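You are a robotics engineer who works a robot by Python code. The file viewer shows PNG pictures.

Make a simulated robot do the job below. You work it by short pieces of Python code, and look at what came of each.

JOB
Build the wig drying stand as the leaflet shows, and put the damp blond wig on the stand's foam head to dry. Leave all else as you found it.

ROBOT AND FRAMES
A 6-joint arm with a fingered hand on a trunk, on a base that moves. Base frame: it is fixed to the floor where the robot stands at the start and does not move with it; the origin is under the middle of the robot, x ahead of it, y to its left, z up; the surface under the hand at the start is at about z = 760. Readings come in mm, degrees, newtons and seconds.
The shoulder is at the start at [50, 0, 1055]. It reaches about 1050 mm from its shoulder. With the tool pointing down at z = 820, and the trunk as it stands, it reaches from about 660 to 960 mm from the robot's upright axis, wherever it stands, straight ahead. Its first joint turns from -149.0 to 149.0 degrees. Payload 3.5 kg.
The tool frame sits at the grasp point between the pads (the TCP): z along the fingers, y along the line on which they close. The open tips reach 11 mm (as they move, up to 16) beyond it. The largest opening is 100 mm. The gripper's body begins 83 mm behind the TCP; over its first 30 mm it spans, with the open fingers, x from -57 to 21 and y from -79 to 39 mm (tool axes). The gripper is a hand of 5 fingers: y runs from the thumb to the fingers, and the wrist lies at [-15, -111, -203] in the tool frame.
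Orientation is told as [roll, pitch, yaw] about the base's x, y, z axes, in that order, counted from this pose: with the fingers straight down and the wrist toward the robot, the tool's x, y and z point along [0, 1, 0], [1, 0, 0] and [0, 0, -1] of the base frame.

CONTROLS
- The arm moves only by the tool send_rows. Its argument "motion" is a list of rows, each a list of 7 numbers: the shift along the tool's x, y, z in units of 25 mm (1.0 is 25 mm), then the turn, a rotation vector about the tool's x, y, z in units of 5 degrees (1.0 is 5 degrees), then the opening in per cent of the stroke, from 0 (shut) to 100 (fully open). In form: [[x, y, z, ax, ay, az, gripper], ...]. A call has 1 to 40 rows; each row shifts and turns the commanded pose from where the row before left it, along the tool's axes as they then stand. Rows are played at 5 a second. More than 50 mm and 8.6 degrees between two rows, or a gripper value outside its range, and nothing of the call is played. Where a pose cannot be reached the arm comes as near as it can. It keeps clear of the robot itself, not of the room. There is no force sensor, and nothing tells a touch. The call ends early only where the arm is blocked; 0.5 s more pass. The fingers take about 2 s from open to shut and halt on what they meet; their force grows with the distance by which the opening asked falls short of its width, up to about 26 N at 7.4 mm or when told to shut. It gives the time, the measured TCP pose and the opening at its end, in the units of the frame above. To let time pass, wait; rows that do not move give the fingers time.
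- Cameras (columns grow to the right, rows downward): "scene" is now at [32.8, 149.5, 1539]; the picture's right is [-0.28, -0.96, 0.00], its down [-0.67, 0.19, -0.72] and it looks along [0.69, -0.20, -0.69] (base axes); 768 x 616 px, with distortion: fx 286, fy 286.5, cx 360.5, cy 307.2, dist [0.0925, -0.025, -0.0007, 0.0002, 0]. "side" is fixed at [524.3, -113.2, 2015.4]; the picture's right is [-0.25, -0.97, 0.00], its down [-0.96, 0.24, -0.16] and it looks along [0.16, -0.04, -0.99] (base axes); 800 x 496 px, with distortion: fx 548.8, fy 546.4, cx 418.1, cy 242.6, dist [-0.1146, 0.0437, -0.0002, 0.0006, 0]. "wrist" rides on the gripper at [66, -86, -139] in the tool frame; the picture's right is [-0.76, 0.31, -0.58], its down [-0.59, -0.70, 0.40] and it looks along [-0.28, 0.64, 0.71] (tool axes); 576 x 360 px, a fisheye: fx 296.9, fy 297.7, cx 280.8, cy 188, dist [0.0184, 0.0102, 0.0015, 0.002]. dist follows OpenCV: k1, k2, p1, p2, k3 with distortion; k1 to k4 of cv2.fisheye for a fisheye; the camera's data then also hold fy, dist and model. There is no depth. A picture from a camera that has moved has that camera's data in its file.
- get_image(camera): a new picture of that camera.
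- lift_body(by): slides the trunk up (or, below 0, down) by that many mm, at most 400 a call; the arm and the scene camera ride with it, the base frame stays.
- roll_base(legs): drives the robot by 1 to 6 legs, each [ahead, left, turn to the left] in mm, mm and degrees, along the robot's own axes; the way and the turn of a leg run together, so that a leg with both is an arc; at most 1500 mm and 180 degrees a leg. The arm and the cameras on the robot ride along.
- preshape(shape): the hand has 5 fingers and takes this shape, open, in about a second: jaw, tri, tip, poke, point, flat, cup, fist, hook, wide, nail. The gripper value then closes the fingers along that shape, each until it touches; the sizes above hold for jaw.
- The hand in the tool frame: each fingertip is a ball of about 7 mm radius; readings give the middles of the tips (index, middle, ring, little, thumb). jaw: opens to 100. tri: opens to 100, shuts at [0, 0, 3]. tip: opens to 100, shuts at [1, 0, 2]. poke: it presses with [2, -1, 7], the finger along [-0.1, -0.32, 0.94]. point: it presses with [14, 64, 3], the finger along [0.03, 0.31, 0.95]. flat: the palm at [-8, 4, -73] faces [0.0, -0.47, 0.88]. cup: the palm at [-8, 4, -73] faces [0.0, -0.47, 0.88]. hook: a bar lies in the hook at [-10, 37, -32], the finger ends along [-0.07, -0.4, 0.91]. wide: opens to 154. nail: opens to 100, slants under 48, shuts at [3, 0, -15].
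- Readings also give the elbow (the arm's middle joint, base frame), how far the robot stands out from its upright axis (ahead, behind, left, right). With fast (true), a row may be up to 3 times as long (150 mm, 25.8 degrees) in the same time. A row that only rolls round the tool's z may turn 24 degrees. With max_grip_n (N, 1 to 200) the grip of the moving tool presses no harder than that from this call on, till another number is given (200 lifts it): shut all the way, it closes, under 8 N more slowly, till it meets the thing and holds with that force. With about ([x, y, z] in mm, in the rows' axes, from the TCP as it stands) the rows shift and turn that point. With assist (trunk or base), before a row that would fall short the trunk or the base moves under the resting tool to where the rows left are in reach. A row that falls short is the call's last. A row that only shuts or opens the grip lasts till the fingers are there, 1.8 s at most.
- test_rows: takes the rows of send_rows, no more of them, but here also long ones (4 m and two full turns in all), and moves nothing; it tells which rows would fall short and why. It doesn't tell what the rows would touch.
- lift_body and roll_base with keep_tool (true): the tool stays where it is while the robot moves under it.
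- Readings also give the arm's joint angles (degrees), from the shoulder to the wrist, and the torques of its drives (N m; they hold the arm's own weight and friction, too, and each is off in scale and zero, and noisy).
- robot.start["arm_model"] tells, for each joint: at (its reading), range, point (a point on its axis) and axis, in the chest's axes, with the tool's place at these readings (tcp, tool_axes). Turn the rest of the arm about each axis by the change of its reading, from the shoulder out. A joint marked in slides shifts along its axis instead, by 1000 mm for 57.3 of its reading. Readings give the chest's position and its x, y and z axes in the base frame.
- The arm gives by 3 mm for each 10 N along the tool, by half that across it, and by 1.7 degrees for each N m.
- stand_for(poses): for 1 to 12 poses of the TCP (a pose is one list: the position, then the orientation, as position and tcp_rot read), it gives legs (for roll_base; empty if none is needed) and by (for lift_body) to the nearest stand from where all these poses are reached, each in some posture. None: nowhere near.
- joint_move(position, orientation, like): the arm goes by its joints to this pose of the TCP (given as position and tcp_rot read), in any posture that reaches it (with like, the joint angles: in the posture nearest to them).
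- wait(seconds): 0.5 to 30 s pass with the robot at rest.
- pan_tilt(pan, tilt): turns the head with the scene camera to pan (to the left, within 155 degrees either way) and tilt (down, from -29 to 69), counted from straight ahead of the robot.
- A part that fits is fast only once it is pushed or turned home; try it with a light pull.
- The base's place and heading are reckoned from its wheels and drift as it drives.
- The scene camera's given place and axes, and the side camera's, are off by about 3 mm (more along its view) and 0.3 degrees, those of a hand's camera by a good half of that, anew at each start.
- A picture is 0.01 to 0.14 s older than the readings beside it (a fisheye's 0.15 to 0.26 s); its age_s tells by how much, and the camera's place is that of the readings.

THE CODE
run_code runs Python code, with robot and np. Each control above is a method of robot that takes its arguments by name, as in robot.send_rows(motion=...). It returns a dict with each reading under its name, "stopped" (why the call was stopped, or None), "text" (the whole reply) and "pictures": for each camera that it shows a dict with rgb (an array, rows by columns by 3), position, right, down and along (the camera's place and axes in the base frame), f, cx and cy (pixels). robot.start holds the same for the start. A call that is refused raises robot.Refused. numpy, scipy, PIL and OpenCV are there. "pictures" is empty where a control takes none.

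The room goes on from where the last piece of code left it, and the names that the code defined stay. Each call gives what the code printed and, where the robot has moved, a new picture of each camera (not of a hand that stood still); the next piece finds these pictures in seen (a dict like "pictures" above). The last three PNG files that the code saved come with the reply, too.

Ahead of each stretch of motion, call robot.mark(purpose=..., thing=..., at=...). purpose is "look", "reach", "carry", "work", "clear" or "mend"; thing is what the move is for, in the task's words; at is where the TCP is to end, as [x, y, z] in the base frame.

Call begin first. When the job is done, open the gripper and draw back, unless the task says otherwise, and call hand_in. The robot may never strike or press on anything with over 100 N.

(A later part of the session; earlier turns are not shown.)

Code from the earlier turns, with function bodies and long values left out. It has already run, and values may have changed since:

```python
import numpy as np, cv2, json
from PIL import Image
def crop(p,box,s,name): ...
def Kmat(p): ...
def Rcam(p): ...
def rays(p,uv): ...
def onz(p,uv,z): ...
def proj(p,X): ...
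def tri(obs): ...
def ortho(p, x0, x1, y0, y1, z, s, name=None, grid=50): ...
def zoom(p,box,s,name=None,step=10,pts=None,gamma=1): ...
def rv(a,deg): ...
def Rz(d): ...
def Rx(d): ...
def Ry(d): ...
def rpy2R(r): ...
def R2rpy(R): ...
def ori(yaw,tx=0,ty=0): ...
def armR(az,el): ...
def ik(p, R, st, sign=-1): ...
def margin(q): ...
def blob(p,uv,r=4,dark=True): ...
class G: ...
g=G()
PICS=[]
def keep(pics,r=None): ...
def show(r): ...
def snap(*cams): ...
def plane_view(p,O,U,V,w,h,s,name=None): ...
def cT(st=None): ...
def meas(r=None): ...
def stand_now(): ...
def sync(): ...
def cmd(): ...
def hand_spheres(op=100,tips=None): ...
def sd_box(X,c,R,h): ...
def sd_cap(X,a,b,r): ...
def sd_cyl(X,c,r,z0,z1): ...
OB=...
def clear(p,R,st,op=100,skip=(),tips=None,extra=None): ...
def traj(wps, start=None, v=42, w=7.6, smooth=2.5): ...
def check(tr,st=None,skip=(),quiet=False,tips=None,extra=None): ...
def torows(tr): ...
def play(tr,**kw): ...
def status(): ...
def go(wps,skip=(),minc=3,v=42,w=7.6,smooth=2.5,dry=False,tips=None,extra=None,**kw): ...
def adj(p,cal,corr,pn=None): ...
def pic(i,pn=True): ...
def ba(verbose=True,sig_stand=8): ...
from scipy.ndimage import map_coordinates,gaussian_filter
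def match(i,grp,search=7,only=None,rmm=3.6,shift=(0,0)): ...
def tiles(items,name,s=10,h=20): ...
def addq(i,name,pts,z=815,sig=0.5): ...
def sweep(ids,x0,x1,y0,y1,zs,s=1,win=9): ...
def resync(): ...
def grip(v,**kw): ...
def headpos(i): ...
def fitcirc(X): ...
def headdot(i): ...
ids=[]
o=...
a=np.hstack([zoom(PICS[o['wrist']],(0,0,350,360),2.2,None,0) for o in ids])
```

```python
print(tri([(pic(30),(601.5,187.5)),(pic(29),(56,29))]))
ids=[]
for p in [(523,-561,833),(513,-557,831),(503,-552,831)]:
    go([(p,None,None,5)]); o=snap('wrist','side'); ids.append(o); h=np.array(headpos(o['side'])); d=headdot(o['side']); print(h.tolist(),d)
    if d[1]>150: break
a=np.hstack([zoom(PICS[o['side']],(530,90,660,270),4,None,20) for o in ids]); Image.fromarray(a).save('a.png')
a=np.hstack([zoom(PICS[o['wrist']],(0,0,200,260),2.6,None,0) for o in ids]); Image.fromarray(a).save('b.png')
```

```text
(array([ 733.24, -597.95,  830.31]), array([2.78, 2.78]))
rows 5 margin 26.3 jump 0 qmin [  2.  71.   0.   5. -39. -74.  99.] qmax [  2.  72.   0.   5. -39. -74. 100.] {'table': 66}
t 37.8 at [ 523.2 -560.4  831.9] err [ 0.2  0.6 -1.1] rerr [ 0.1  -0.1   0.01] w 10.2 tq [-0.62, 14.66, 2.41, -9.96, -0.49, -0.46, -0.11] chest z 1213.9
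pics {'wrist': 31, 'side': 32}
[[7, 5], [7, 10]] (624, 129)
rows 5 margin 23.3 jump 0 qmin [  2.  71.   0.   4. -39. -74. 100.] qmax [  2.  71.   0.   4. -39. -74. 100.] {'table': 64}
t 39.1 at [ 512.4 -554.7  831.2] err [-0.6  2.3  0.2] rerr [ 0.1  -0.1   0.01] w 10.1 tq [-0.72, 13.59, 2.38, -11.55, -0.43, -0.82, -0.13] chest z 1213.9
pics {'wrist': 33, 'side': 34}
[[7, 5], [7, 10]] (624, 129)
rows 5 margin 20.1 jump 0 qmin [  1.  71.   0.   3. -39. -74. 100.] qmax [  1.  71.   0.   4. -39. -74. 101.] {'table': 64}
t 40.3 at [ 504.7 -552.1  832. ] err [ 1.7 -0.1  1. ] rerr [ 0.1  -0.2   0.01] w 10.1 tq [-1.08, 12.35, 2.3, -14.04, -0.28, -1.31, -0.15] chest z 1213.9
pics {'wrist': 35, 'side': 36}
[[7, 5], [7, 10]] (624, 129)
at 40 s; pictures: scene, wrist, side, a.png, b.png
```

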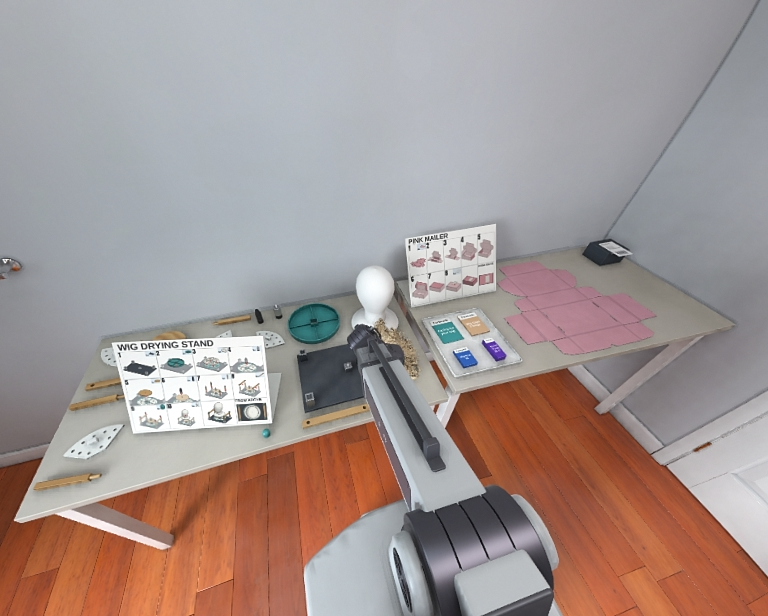

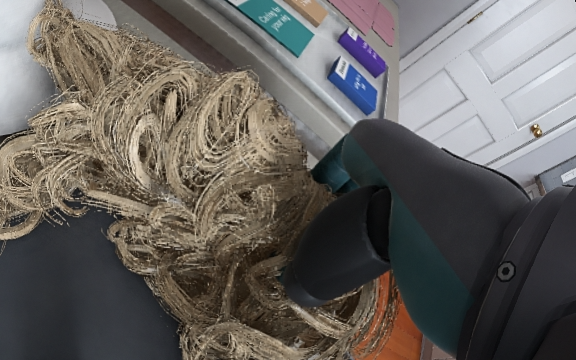

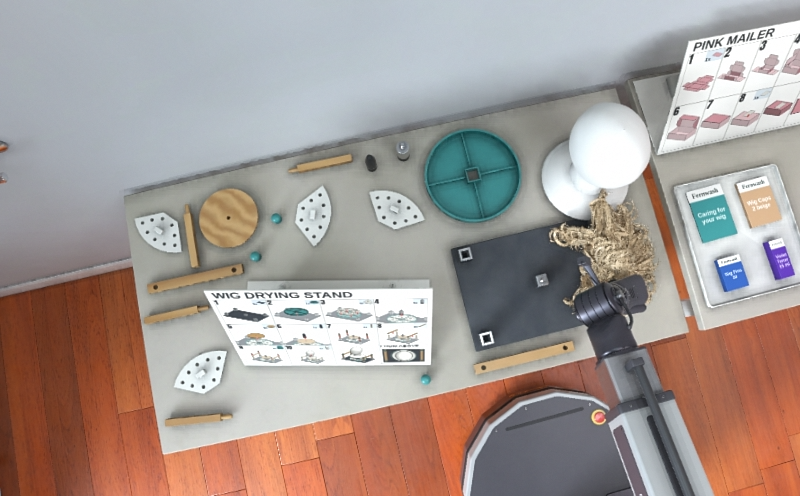

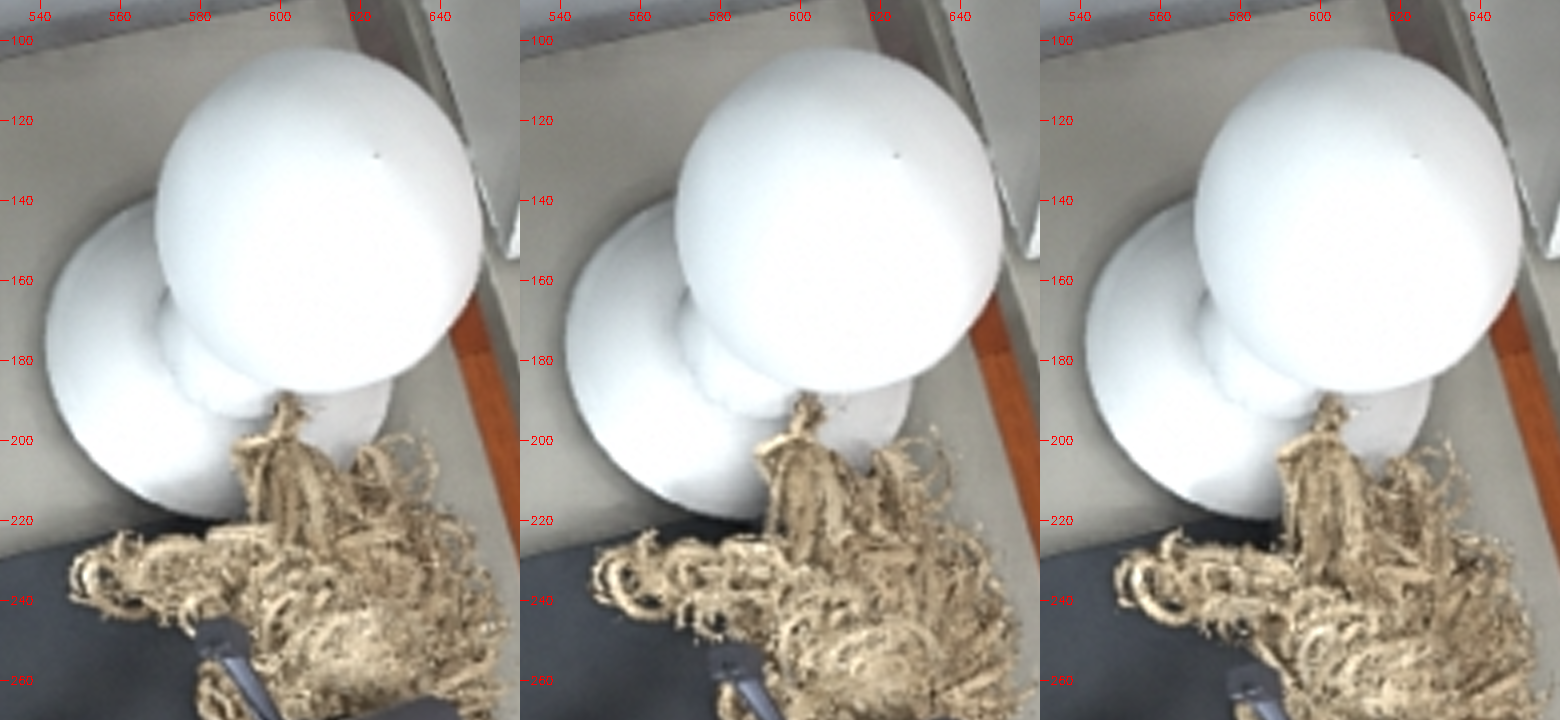

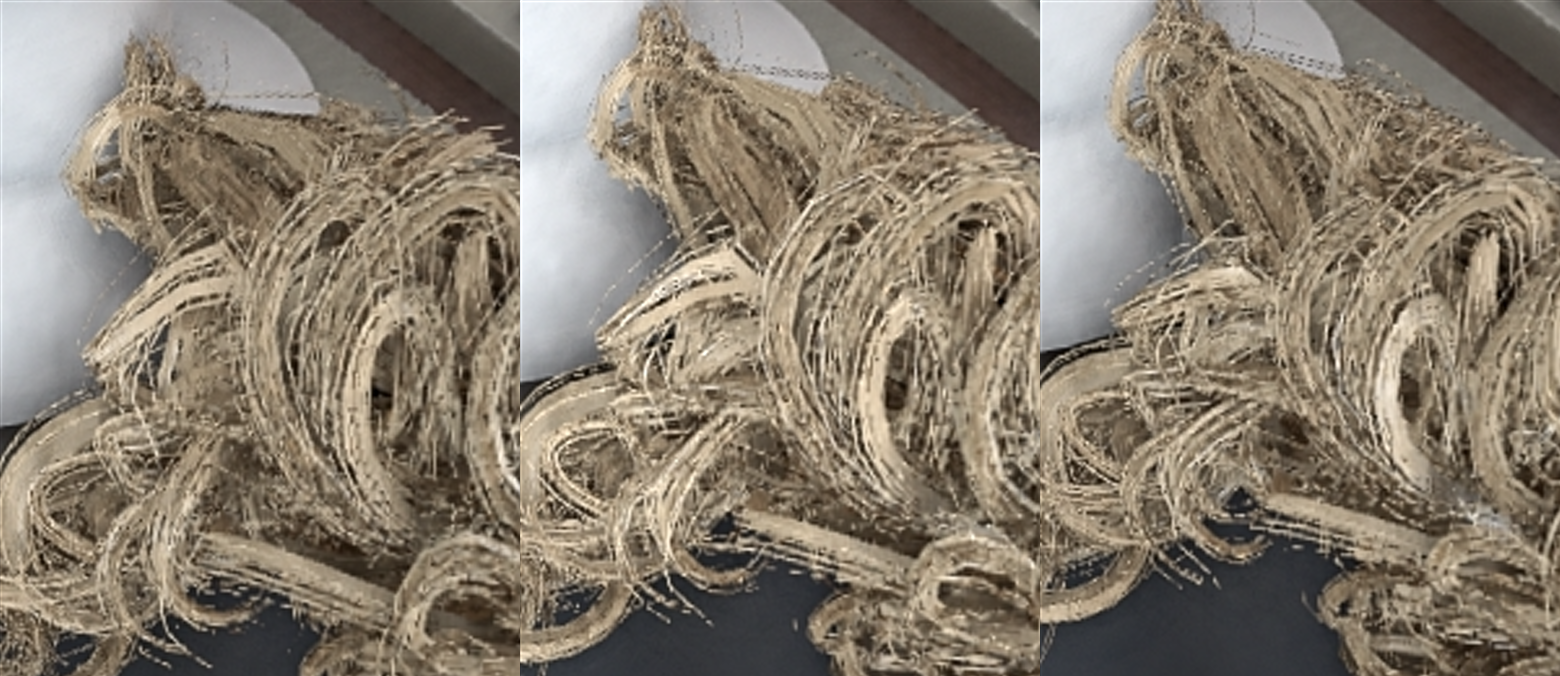

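```python
ids=[]
for p in [(497,-550,833),(491,-548,834),(485,-546,835)]:
    go([(p,None,None,5)]); o=snap('wrist','side'); ids.append(o); h=np.array(headpos(o['side'])); d=headdot(o['side']); print(h.tolist(),d)
    t5=g.last['joint torques'][5]
    if abs(d[1]-129)>8 or t5<-3 or t5>-0.9: break
a=np.hstack([zoom(PICS[o['side']],(530,90,660,300),4,None,20) for o in ids]); Image.fromarray(a).save('a.png')
a=np.hstack([zoom(PICS[o['wrist']],(0,0,200,260),2.6,None,0) for o in ids]); Image.fromarray(a).save('b.png')
```

```text
rows 4 margin 17.9 jump 0 qmin [  1.  71.   0.   3. -39. -74. 101.] qmax [  1.  71.   0.   3. -39. -74. 101.] {'table': 64}
t 41.3 at [ 497.4 -547.7  833.2] err [0.4 2.3 0.2] rerr [ 0.1  -0.1   0.01] w 10.1 tq [-0.74, 12.52, 2.31, -13.64, -0.28, -1.22, -0.17] chest z 1213.9
pics {'wrist': 37, 'side': 38}
[[-11, -3], [-8, 8]] (612, 173)
at 42 s; pictures: scene, wrist, side, a.png, b.png
```

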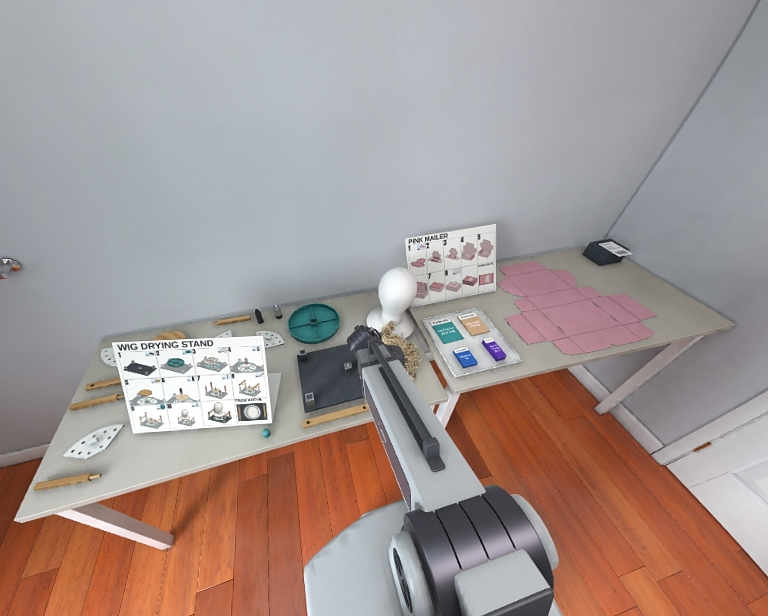

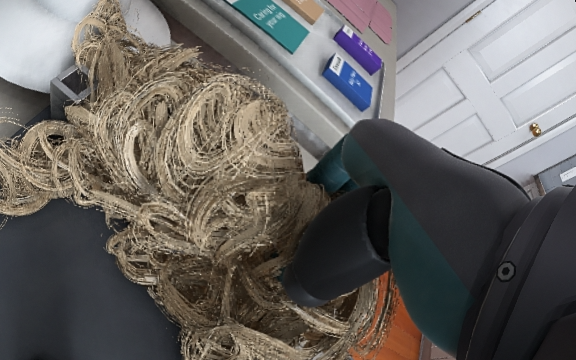

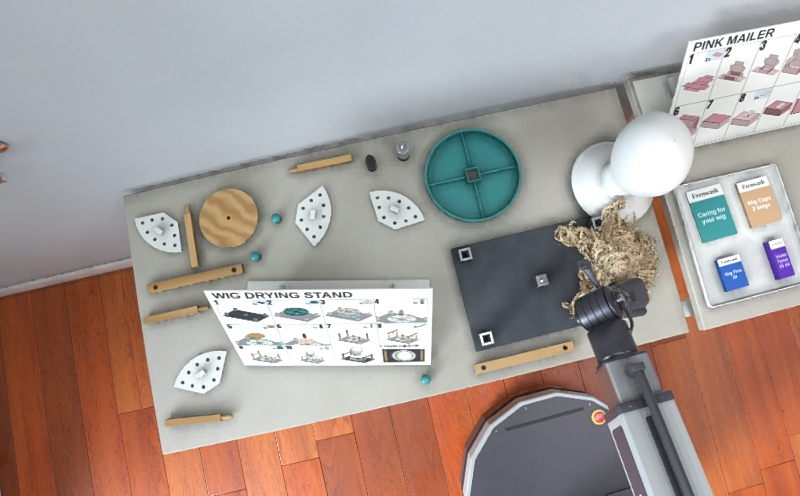

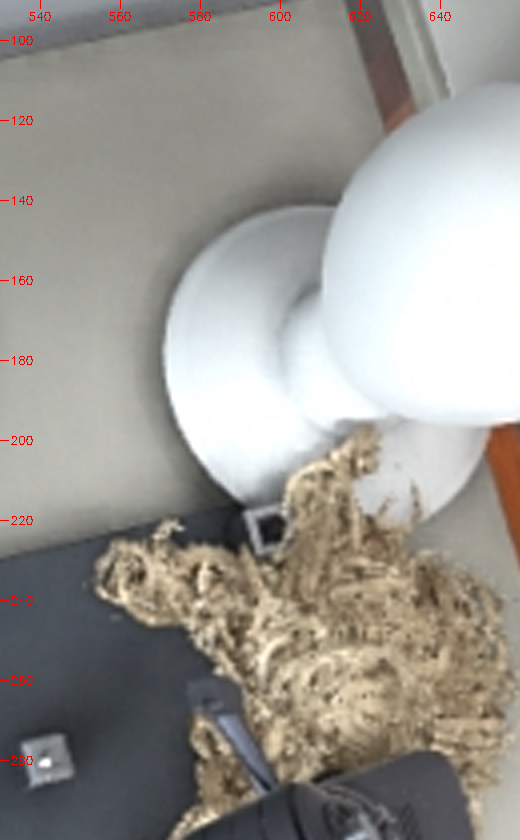

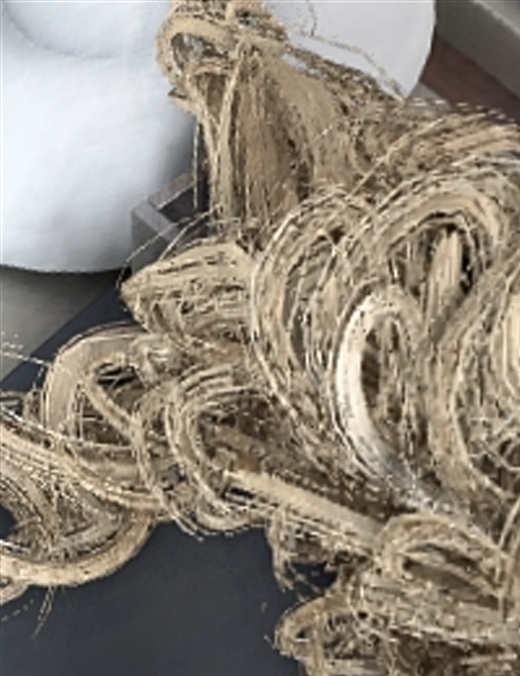

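```python
o=snap(); status()
zoom(PICS[o['side']],(550,90,720,300),5.5,'a.png',10); zoom(PICS[o['scene']],(340,250,460,390),8,'b.png',10); zoom(PICS[o['wrist']],(0,0,260,200),5,'c.png',20)
```

```text
pics {'wrist': 39, 'side': 40, 'scene': 41}
t 41.3 at [ 497.4 -547.7  833.2] err [0.4 2.3 0.2] rerr [ 0.1  -0.1   0.01] w 10.1 tq [-0.74, 12.52, 2.31, -13.64, -0.28, -1.22, -0.17] chest z 1213.9
at 42 s; pictures: a.png, b.png, c.png
```

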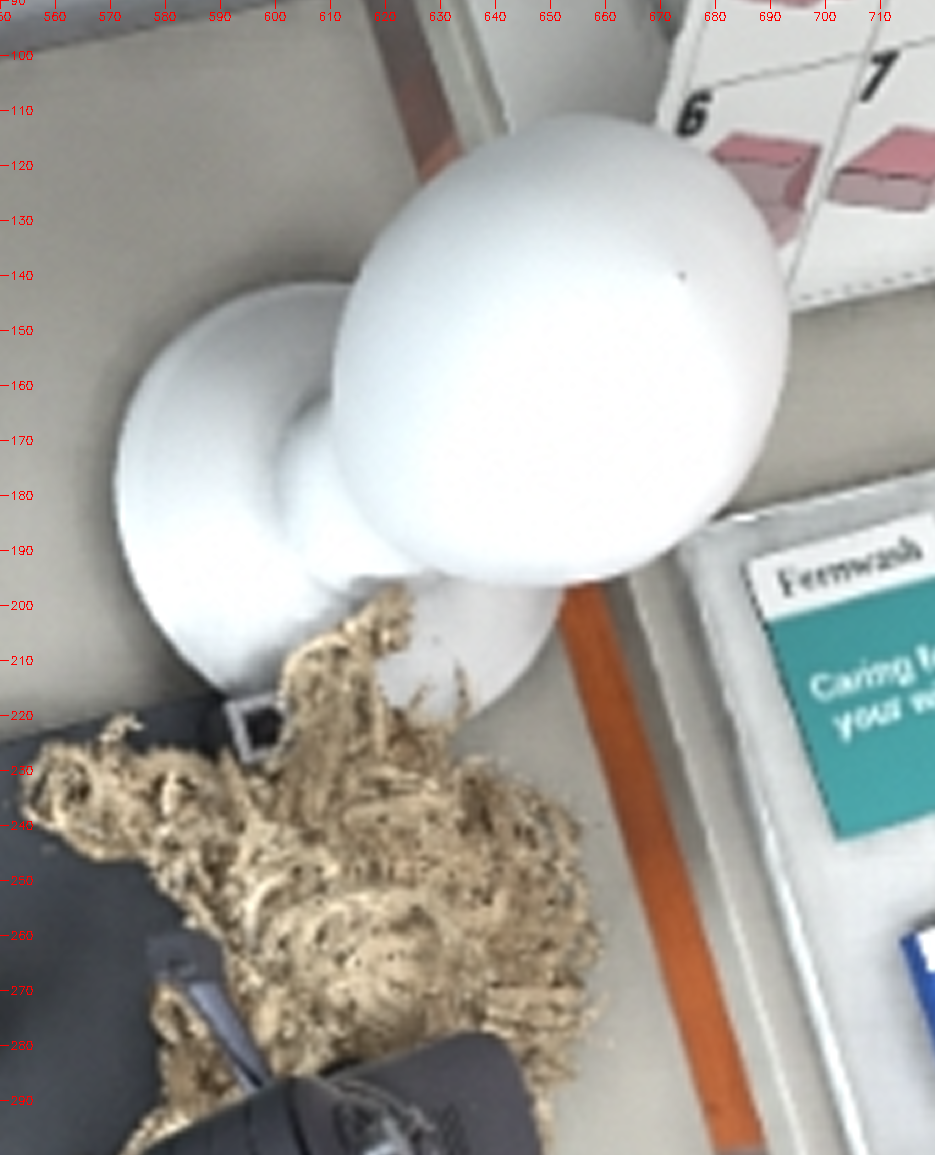

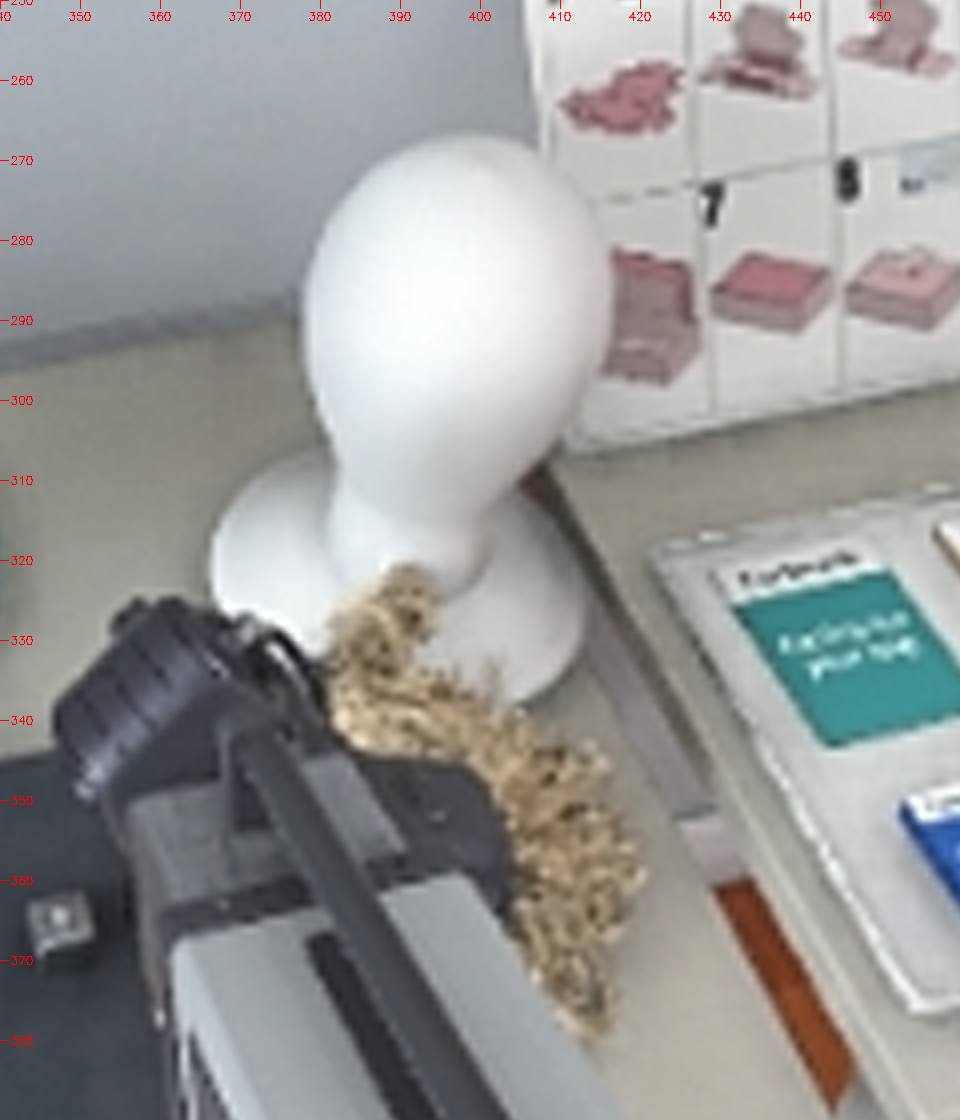

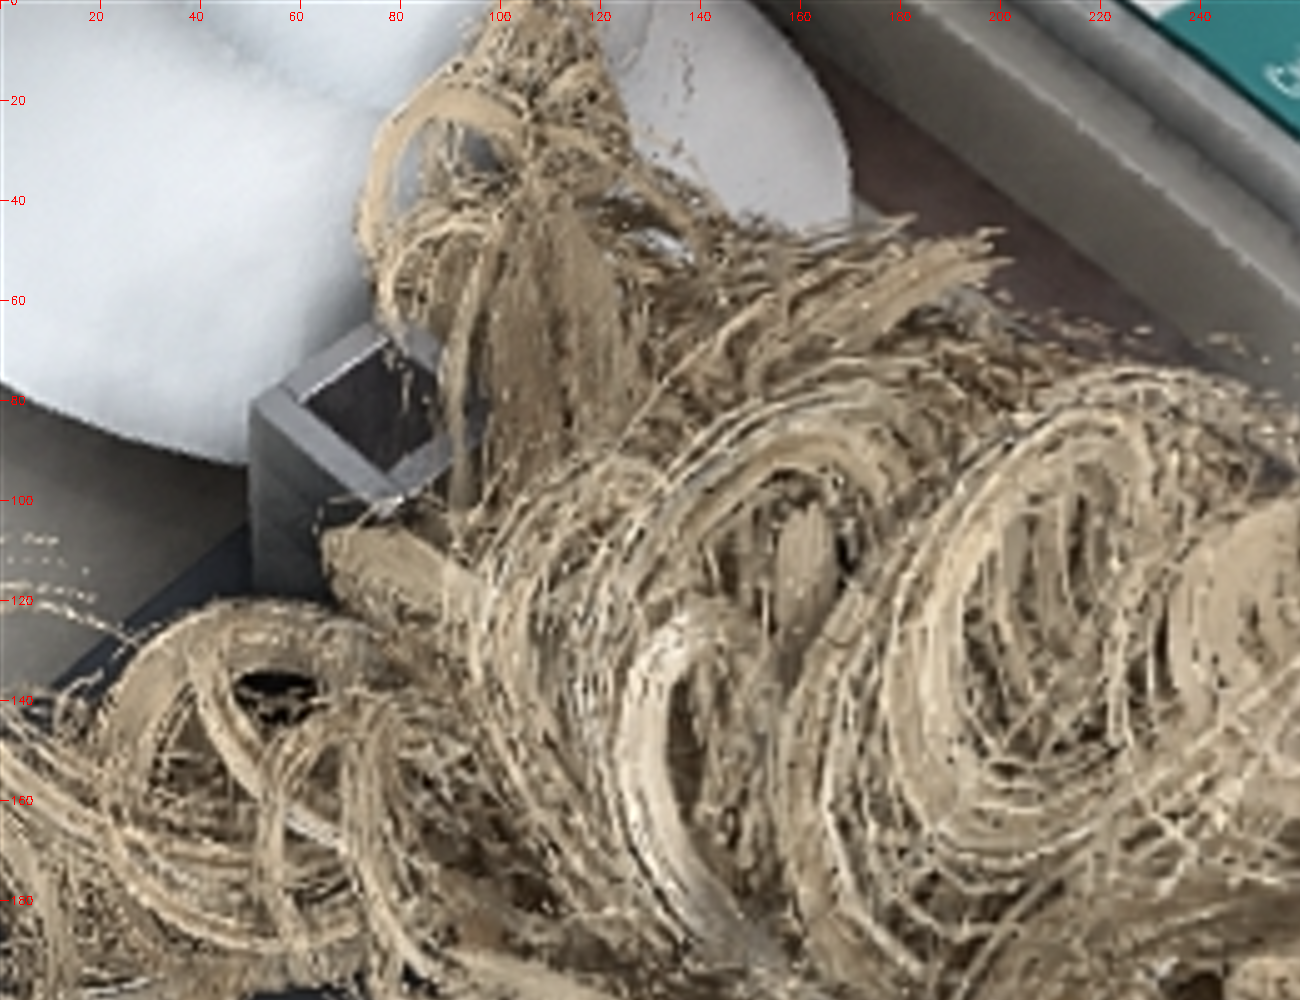

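```python
def headdot(i):
    a=PICS[i]['rgb'].astype(float).mean(2); d=gaussian_filter(a,2.5)-gaussian_filter(a,0.7); w=cv2.erode((cv2.medianBlur(PICS[i]['rgb'].min(2),5)>185).astype(np.uint8),np.ones((15,15)))
    m=np.zeros_like(w); m[100:200,570:690]=1; d=d*w*m; y,x=np.unravel_index(d.argmax(),d.shape); return int(x),int(y)
print('tip',tri([(pic(40),(620,198)),(pic(41),(391,322))]), 'dot',headdot(40),onz(pic(40),(674,140),1033), 'base',fitcirc(onz(pic(40),[(610,141.5),(590,146),(576,160),(571,178),(576,200),(590,215),(640,218),(651,200)],768)))
OB['head']=lambda X:np.minimum(sd_cap(X,(770,-670,945),(770,-670,965),88),sd_cyl(X,(765,-655),104,760,800))
ids=[]
for p in [(488,-590,833),(483,-632,830),(482,-636,800)]:
    go([(p,None,None,10)]); o=snap('wrist','side'); ids.append(o); d=headdot(o['side']); print(d)
    t5=g.last['joint torques'][5]
    if abs(d[1]-140)>8 or abs(d[0]-674)>10 or t5<-3 : break
a=np.hstack([zoom(PICS[o['side']],(550,100,700,330),3.5,None,20) for o in ids]); Image.fromarray(a).save('a.png')
a=np.hstack([zoom(PICS[o['wrist']],(0,0,200,260),2.6,None,0) for o in ids]); Image.fromarray(a).save('b.png')
```

```text
tip (array([ 701.48, -632.44,  825.92]), array([1.19, 1.19])) dot (674, 140) [ 754.41 -681.47 1033.  ] base (array([ 751.19, -652.47]), np.float64(102.55711018508255))
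rows 7 margin 15.9 jump 1 qmin [  1.  70.   0.   3. -39. -74.  98.] qmax [  5.  71.   0.   3. -39. -71. 101.] {'table': 66}
t 43.8 at [ 486.8 -589.4  834. ] err [-1.2  0.6  1. ] rerr [ 0.2  -0.1  -0.09] w 9.7 tq [-0.41, 13.4, 2.26, -10.74, -0.71, -0.5, -0.09] chest z 1213.9
pics {'wrist': 42, 'side': 43}
(674, 140)
rows 7 margin 16.0 jump 1 qmin [  6.  70.   0.   3. -40. -71.  94.] qmax [ 10.  70.   0.   3. -39. -68.  98.] {'table': 62}
t 45.8 at [ 482.5 -630.3  829.1] err [-0.5  1.7 -0.9] rerr [ 0.2  -0.1   0.01] w 9.6 tq [-0.1, 14.11, 2.33, -11.36, -0.77, -0.44, -0.08] chest z 1213.9
pics {'wrist': 44, 'side': 45}
(675, 141)
rows 6 margin 16.8 jump 1 qmin [ 10.  67.   0.   3. -41. -68.  94.] qmax [ 11.  70.   0.   3. -40. -65.  96.] {'table': 32}
t 47.4 at [ 481.2 -636.9  800.2] err [-0.8 -0.9  0.2] rerr [ 0.1  -0.1  -0.09] w 9.6 tq [-0.22, 12.91, 2.38, -11.89, -0.5, -0.35, -0.1] chest z 1213.9
pics {'wrist': 46, 'side': 47}
(675, 141)
at 48 s; pictures: scene, wrist, side, a.png, b.png
```

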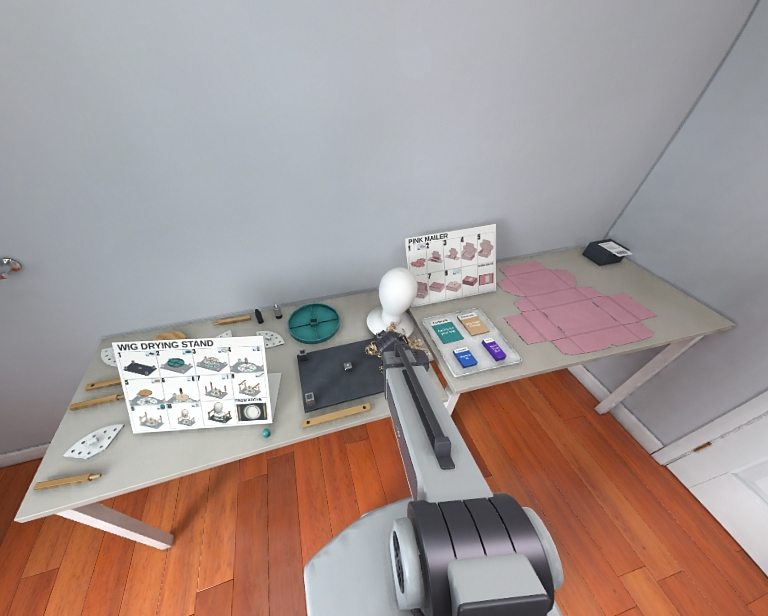

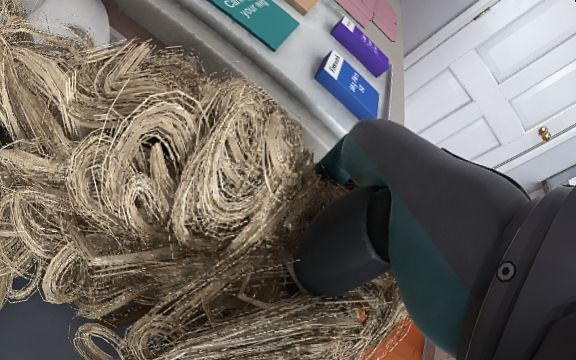

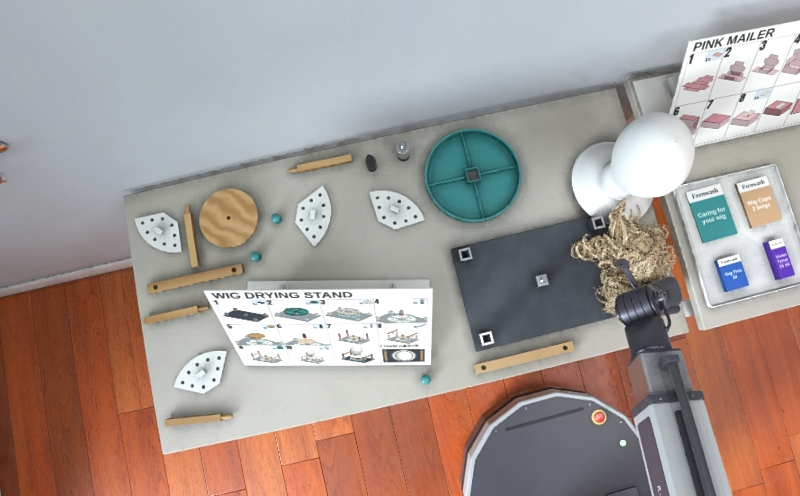

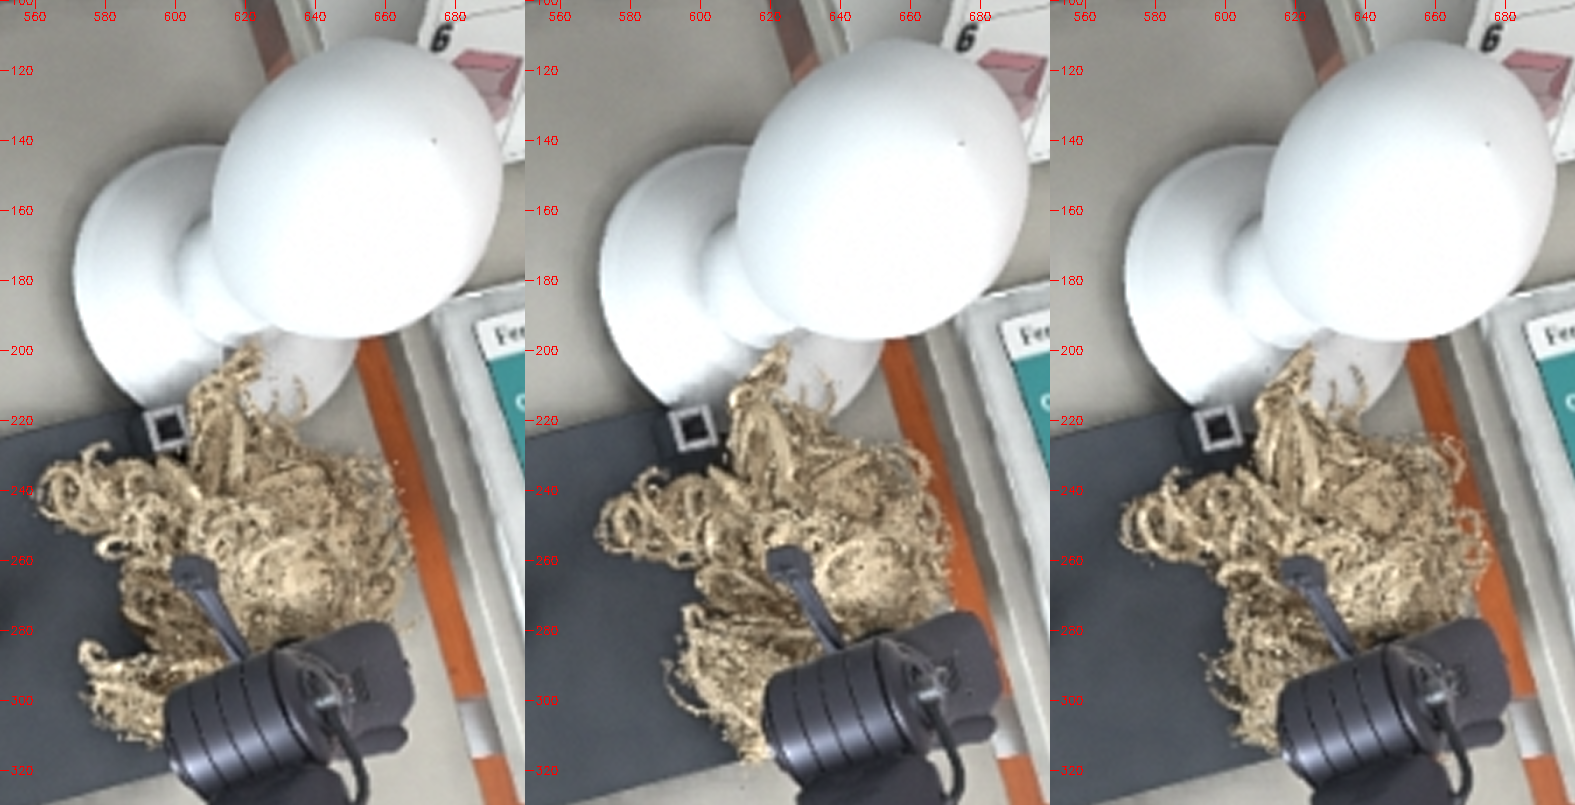

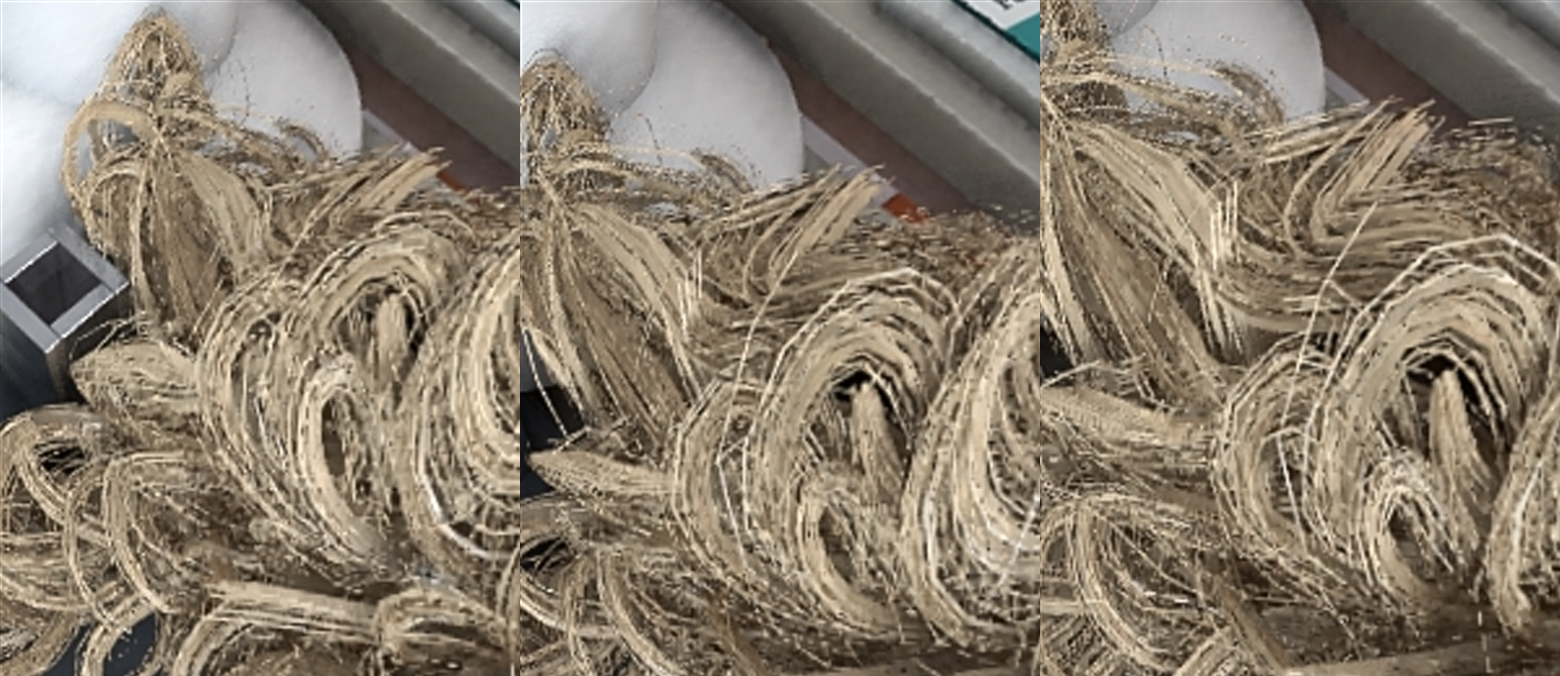

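```python
ids=[]
for x in [472,466,460,454,448]:
    go([((x,-636,797),None,None,5)]); o=snap('wrist','side'); ids.append(o); d=headdot(o['side']); print(d)
    t5=g.last['joint torques'][5]
    if abs(d[1]-141)>5 or abs(d[0]-675)>6 or t5<-2.6 : break
a=np.hstack([zoom(PICS[o['side']],(550,100,700,330),3.5,None,20) for o in ids[-3:]]); Image.fromarray(a).save('a.png')
a=np.hstack([zoom(PICS[o['wrist']],(0,0,200,260),2.6,None,0) for o in ids[-3:]]); Image.fromarray(a).save('b.png')
```

```text
rows 5 margin 17.6 jump 0 qmin [ 11.  66.   0.   3. -41. -65.  96.] qmax [ 11.  67.   0.   3. -41. -65.  96.] {'table': 30}
t 48.8 at [ 472.1 -634.2  796.2] err [ 0.1  1.8 -0.8] rerr [ 0.1  -0.2   0.01] w 9.6 tq [0.42, 11.85, 2.42, -13.34, -0.49, -0.78, -0.17] chest z 1213.9
pics {'wrist': 48, 'side': 49}
(687, 104)
at 49 s; pictures: scene, wrist, side, a.png, b.png
```

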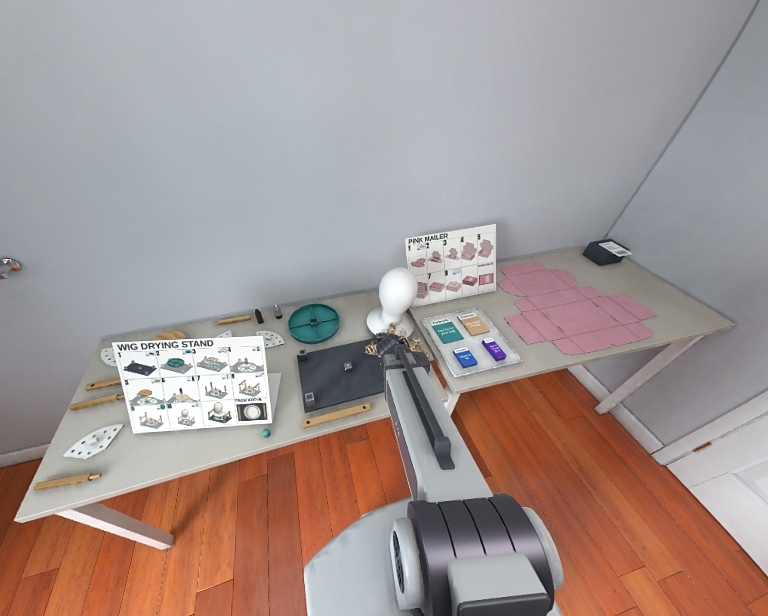

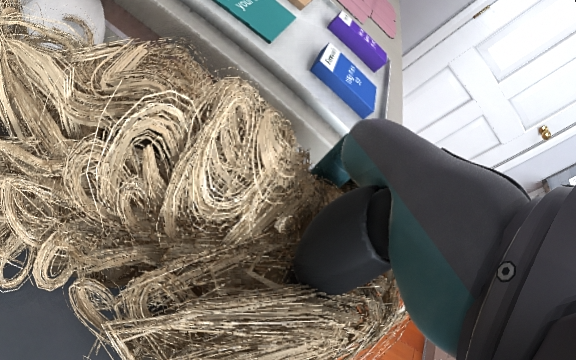

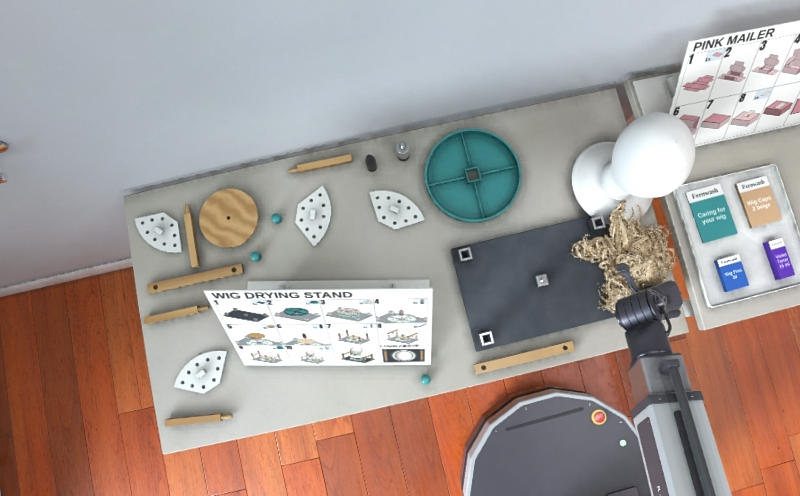

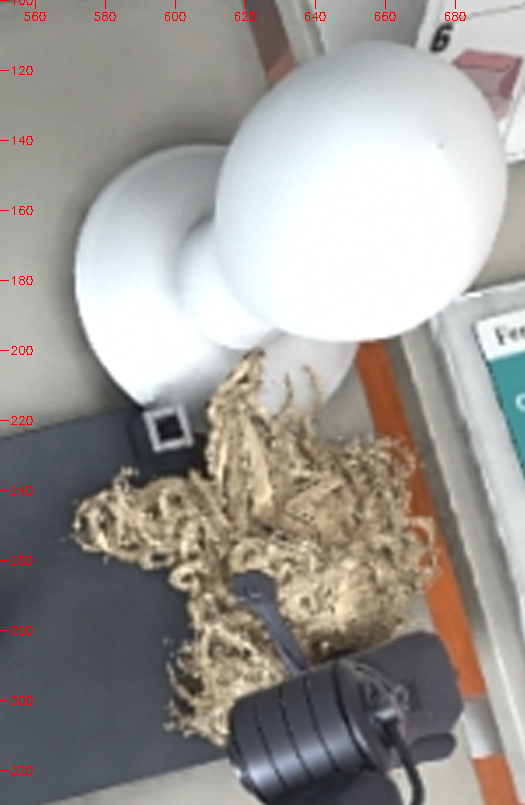

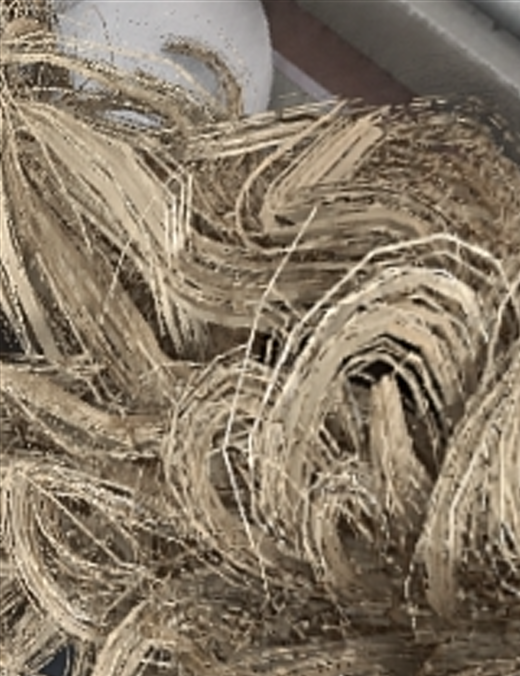

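```python
def track(i,ref,box,s=25):
    a=PICS[i]['rgb'].astype(np.float32).mean(2); t=PICS[ref]['rgb'].astype(np.float32).mean(2); x0,y0,x1,y1=box
    m=cv2.matchTemplate(a[y0-s:y1+s,x0-s:x1+s],t[y0:y1,x0:x1],cv2.TM_CCOEFF_NORMED); yy,xx=np.unravel_index(m.argmax(),m.shape); return int(xx-s),int(yy-s)
ids=[]
for x in [466,460,454,448,442]:
    go([((x,-636,797),None,None,5)]); o=snap('wrist','side'); ids.append(o); d=track(o['side'],49,(625,108,668,135)); print(d)
    t5=g.last['joint torques'][5]
    if max(map(abs,d))>5 or t5<-2.6 or t5>-0.4: break
a=np.hstack([zoom(PICS[o['side']],(550,100,700,330),3.5,None,20) for o in ids[-3:]]); Image.fromarray(a).save('a.png')
a=np.hstack([zoom(PICS[o['wrist']],(0,0,200,260),2.6,None,0) for o in ids[-3:]]); Image.fromarray(a).save('b.png')
```

```text
rows 4 margin 15.8 jump 0 qmin [ 11.  66.   0.   3. -41. -65.  96.] qmax [ 11.  66.   0.   3. -41. -64.  96.] {'table': 30}
t 49.9 at [ 466.8 -633.8  796.5] err [ 0.8  2.2 -0.5] rerr [ 0.1  -0.2   0.01] w 9.6 tq [0.5, 11.44, 2.31, -13.89, -0.55, -0.96, -0.16] chest z 1213.9
pics {'wrist': 50, 'side': 51}
(0, 0)
rows 4 margin 14.0 jump 0 qmin [ 11.  66.   0.   2. -41. -64.  96.] qmax [ 11.  66.   0.   3. -41. -64.  96.] {'table': 30}
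t 51.0 at [ 460.2 -633.9  796.6] err [ 0.2  2.1 -0.4] rerr [ 0.1  -0.2   0.01] w 9.6 tq [0.91, 11.11, 2.38, -14.88, -0.57, -1.22, -0.21] chest z 1213.9
pics {'wrist': 52, 'side': 53}
(0, 0)
rows 4 margin 12.2 jump 0 qmin [ 11.  66.   0.   2. -41. -64.  96.] qmax [ 11.  66.   0.   2. -41. -64.  97.] {'table': 30}
t 52.4 at [ 453.3 -634.   795.1] err [-0.7  2.  -1.9] rerr [ 0.1  -0.2   0.11] w 9.6 tq [1.39, 10.54, 2.39, -15.8, -0.58, -1.43, -0.24] chest z 1213.9
pics {'wrist': 54, 'side': 55}
(0, 0)
rows 4 margin 10.4 jump 0 qmin [ 11.  65.   0.   2. -41. -64.  97.] qmax [ 12.  65.   0.   2. -41. -64.  97.] {'table': 30}
t 53.5 at [ 447.7 -633.5  796.5] err [-0.3  2.5 -0.5] rerr [ 0.1  -0.2   0.11] w 9.5 tq [1.33, 9.82, 2.4, -16.96, -0.67, -1.77, -0.22] chest z 1213.9
pics {'wrist': 56, 'side': 57}
(0, 0)
rows 4 margin 8.6 jump 0 qmin [ 12.  65.   0.   1. -41. -64.  97.] qmax [ 12.  65.   0.   2. -41. -63.  97.] {'table': 30}
t 54.6 at [ 444.  -633.9  797.4] err [2.  2.1 0.4] rerr [ 0.1  -0.2   0.11] w 9.4 tq [1.44, 9.73, 2.38, -17.4, -0.67, -1.93, -0.24] chest z 1213.9
pics {'wrist': 58, 'side': 59}
(0, 0)
at 55 s; pictures: scene, wrist, side, a.png, b.png
```

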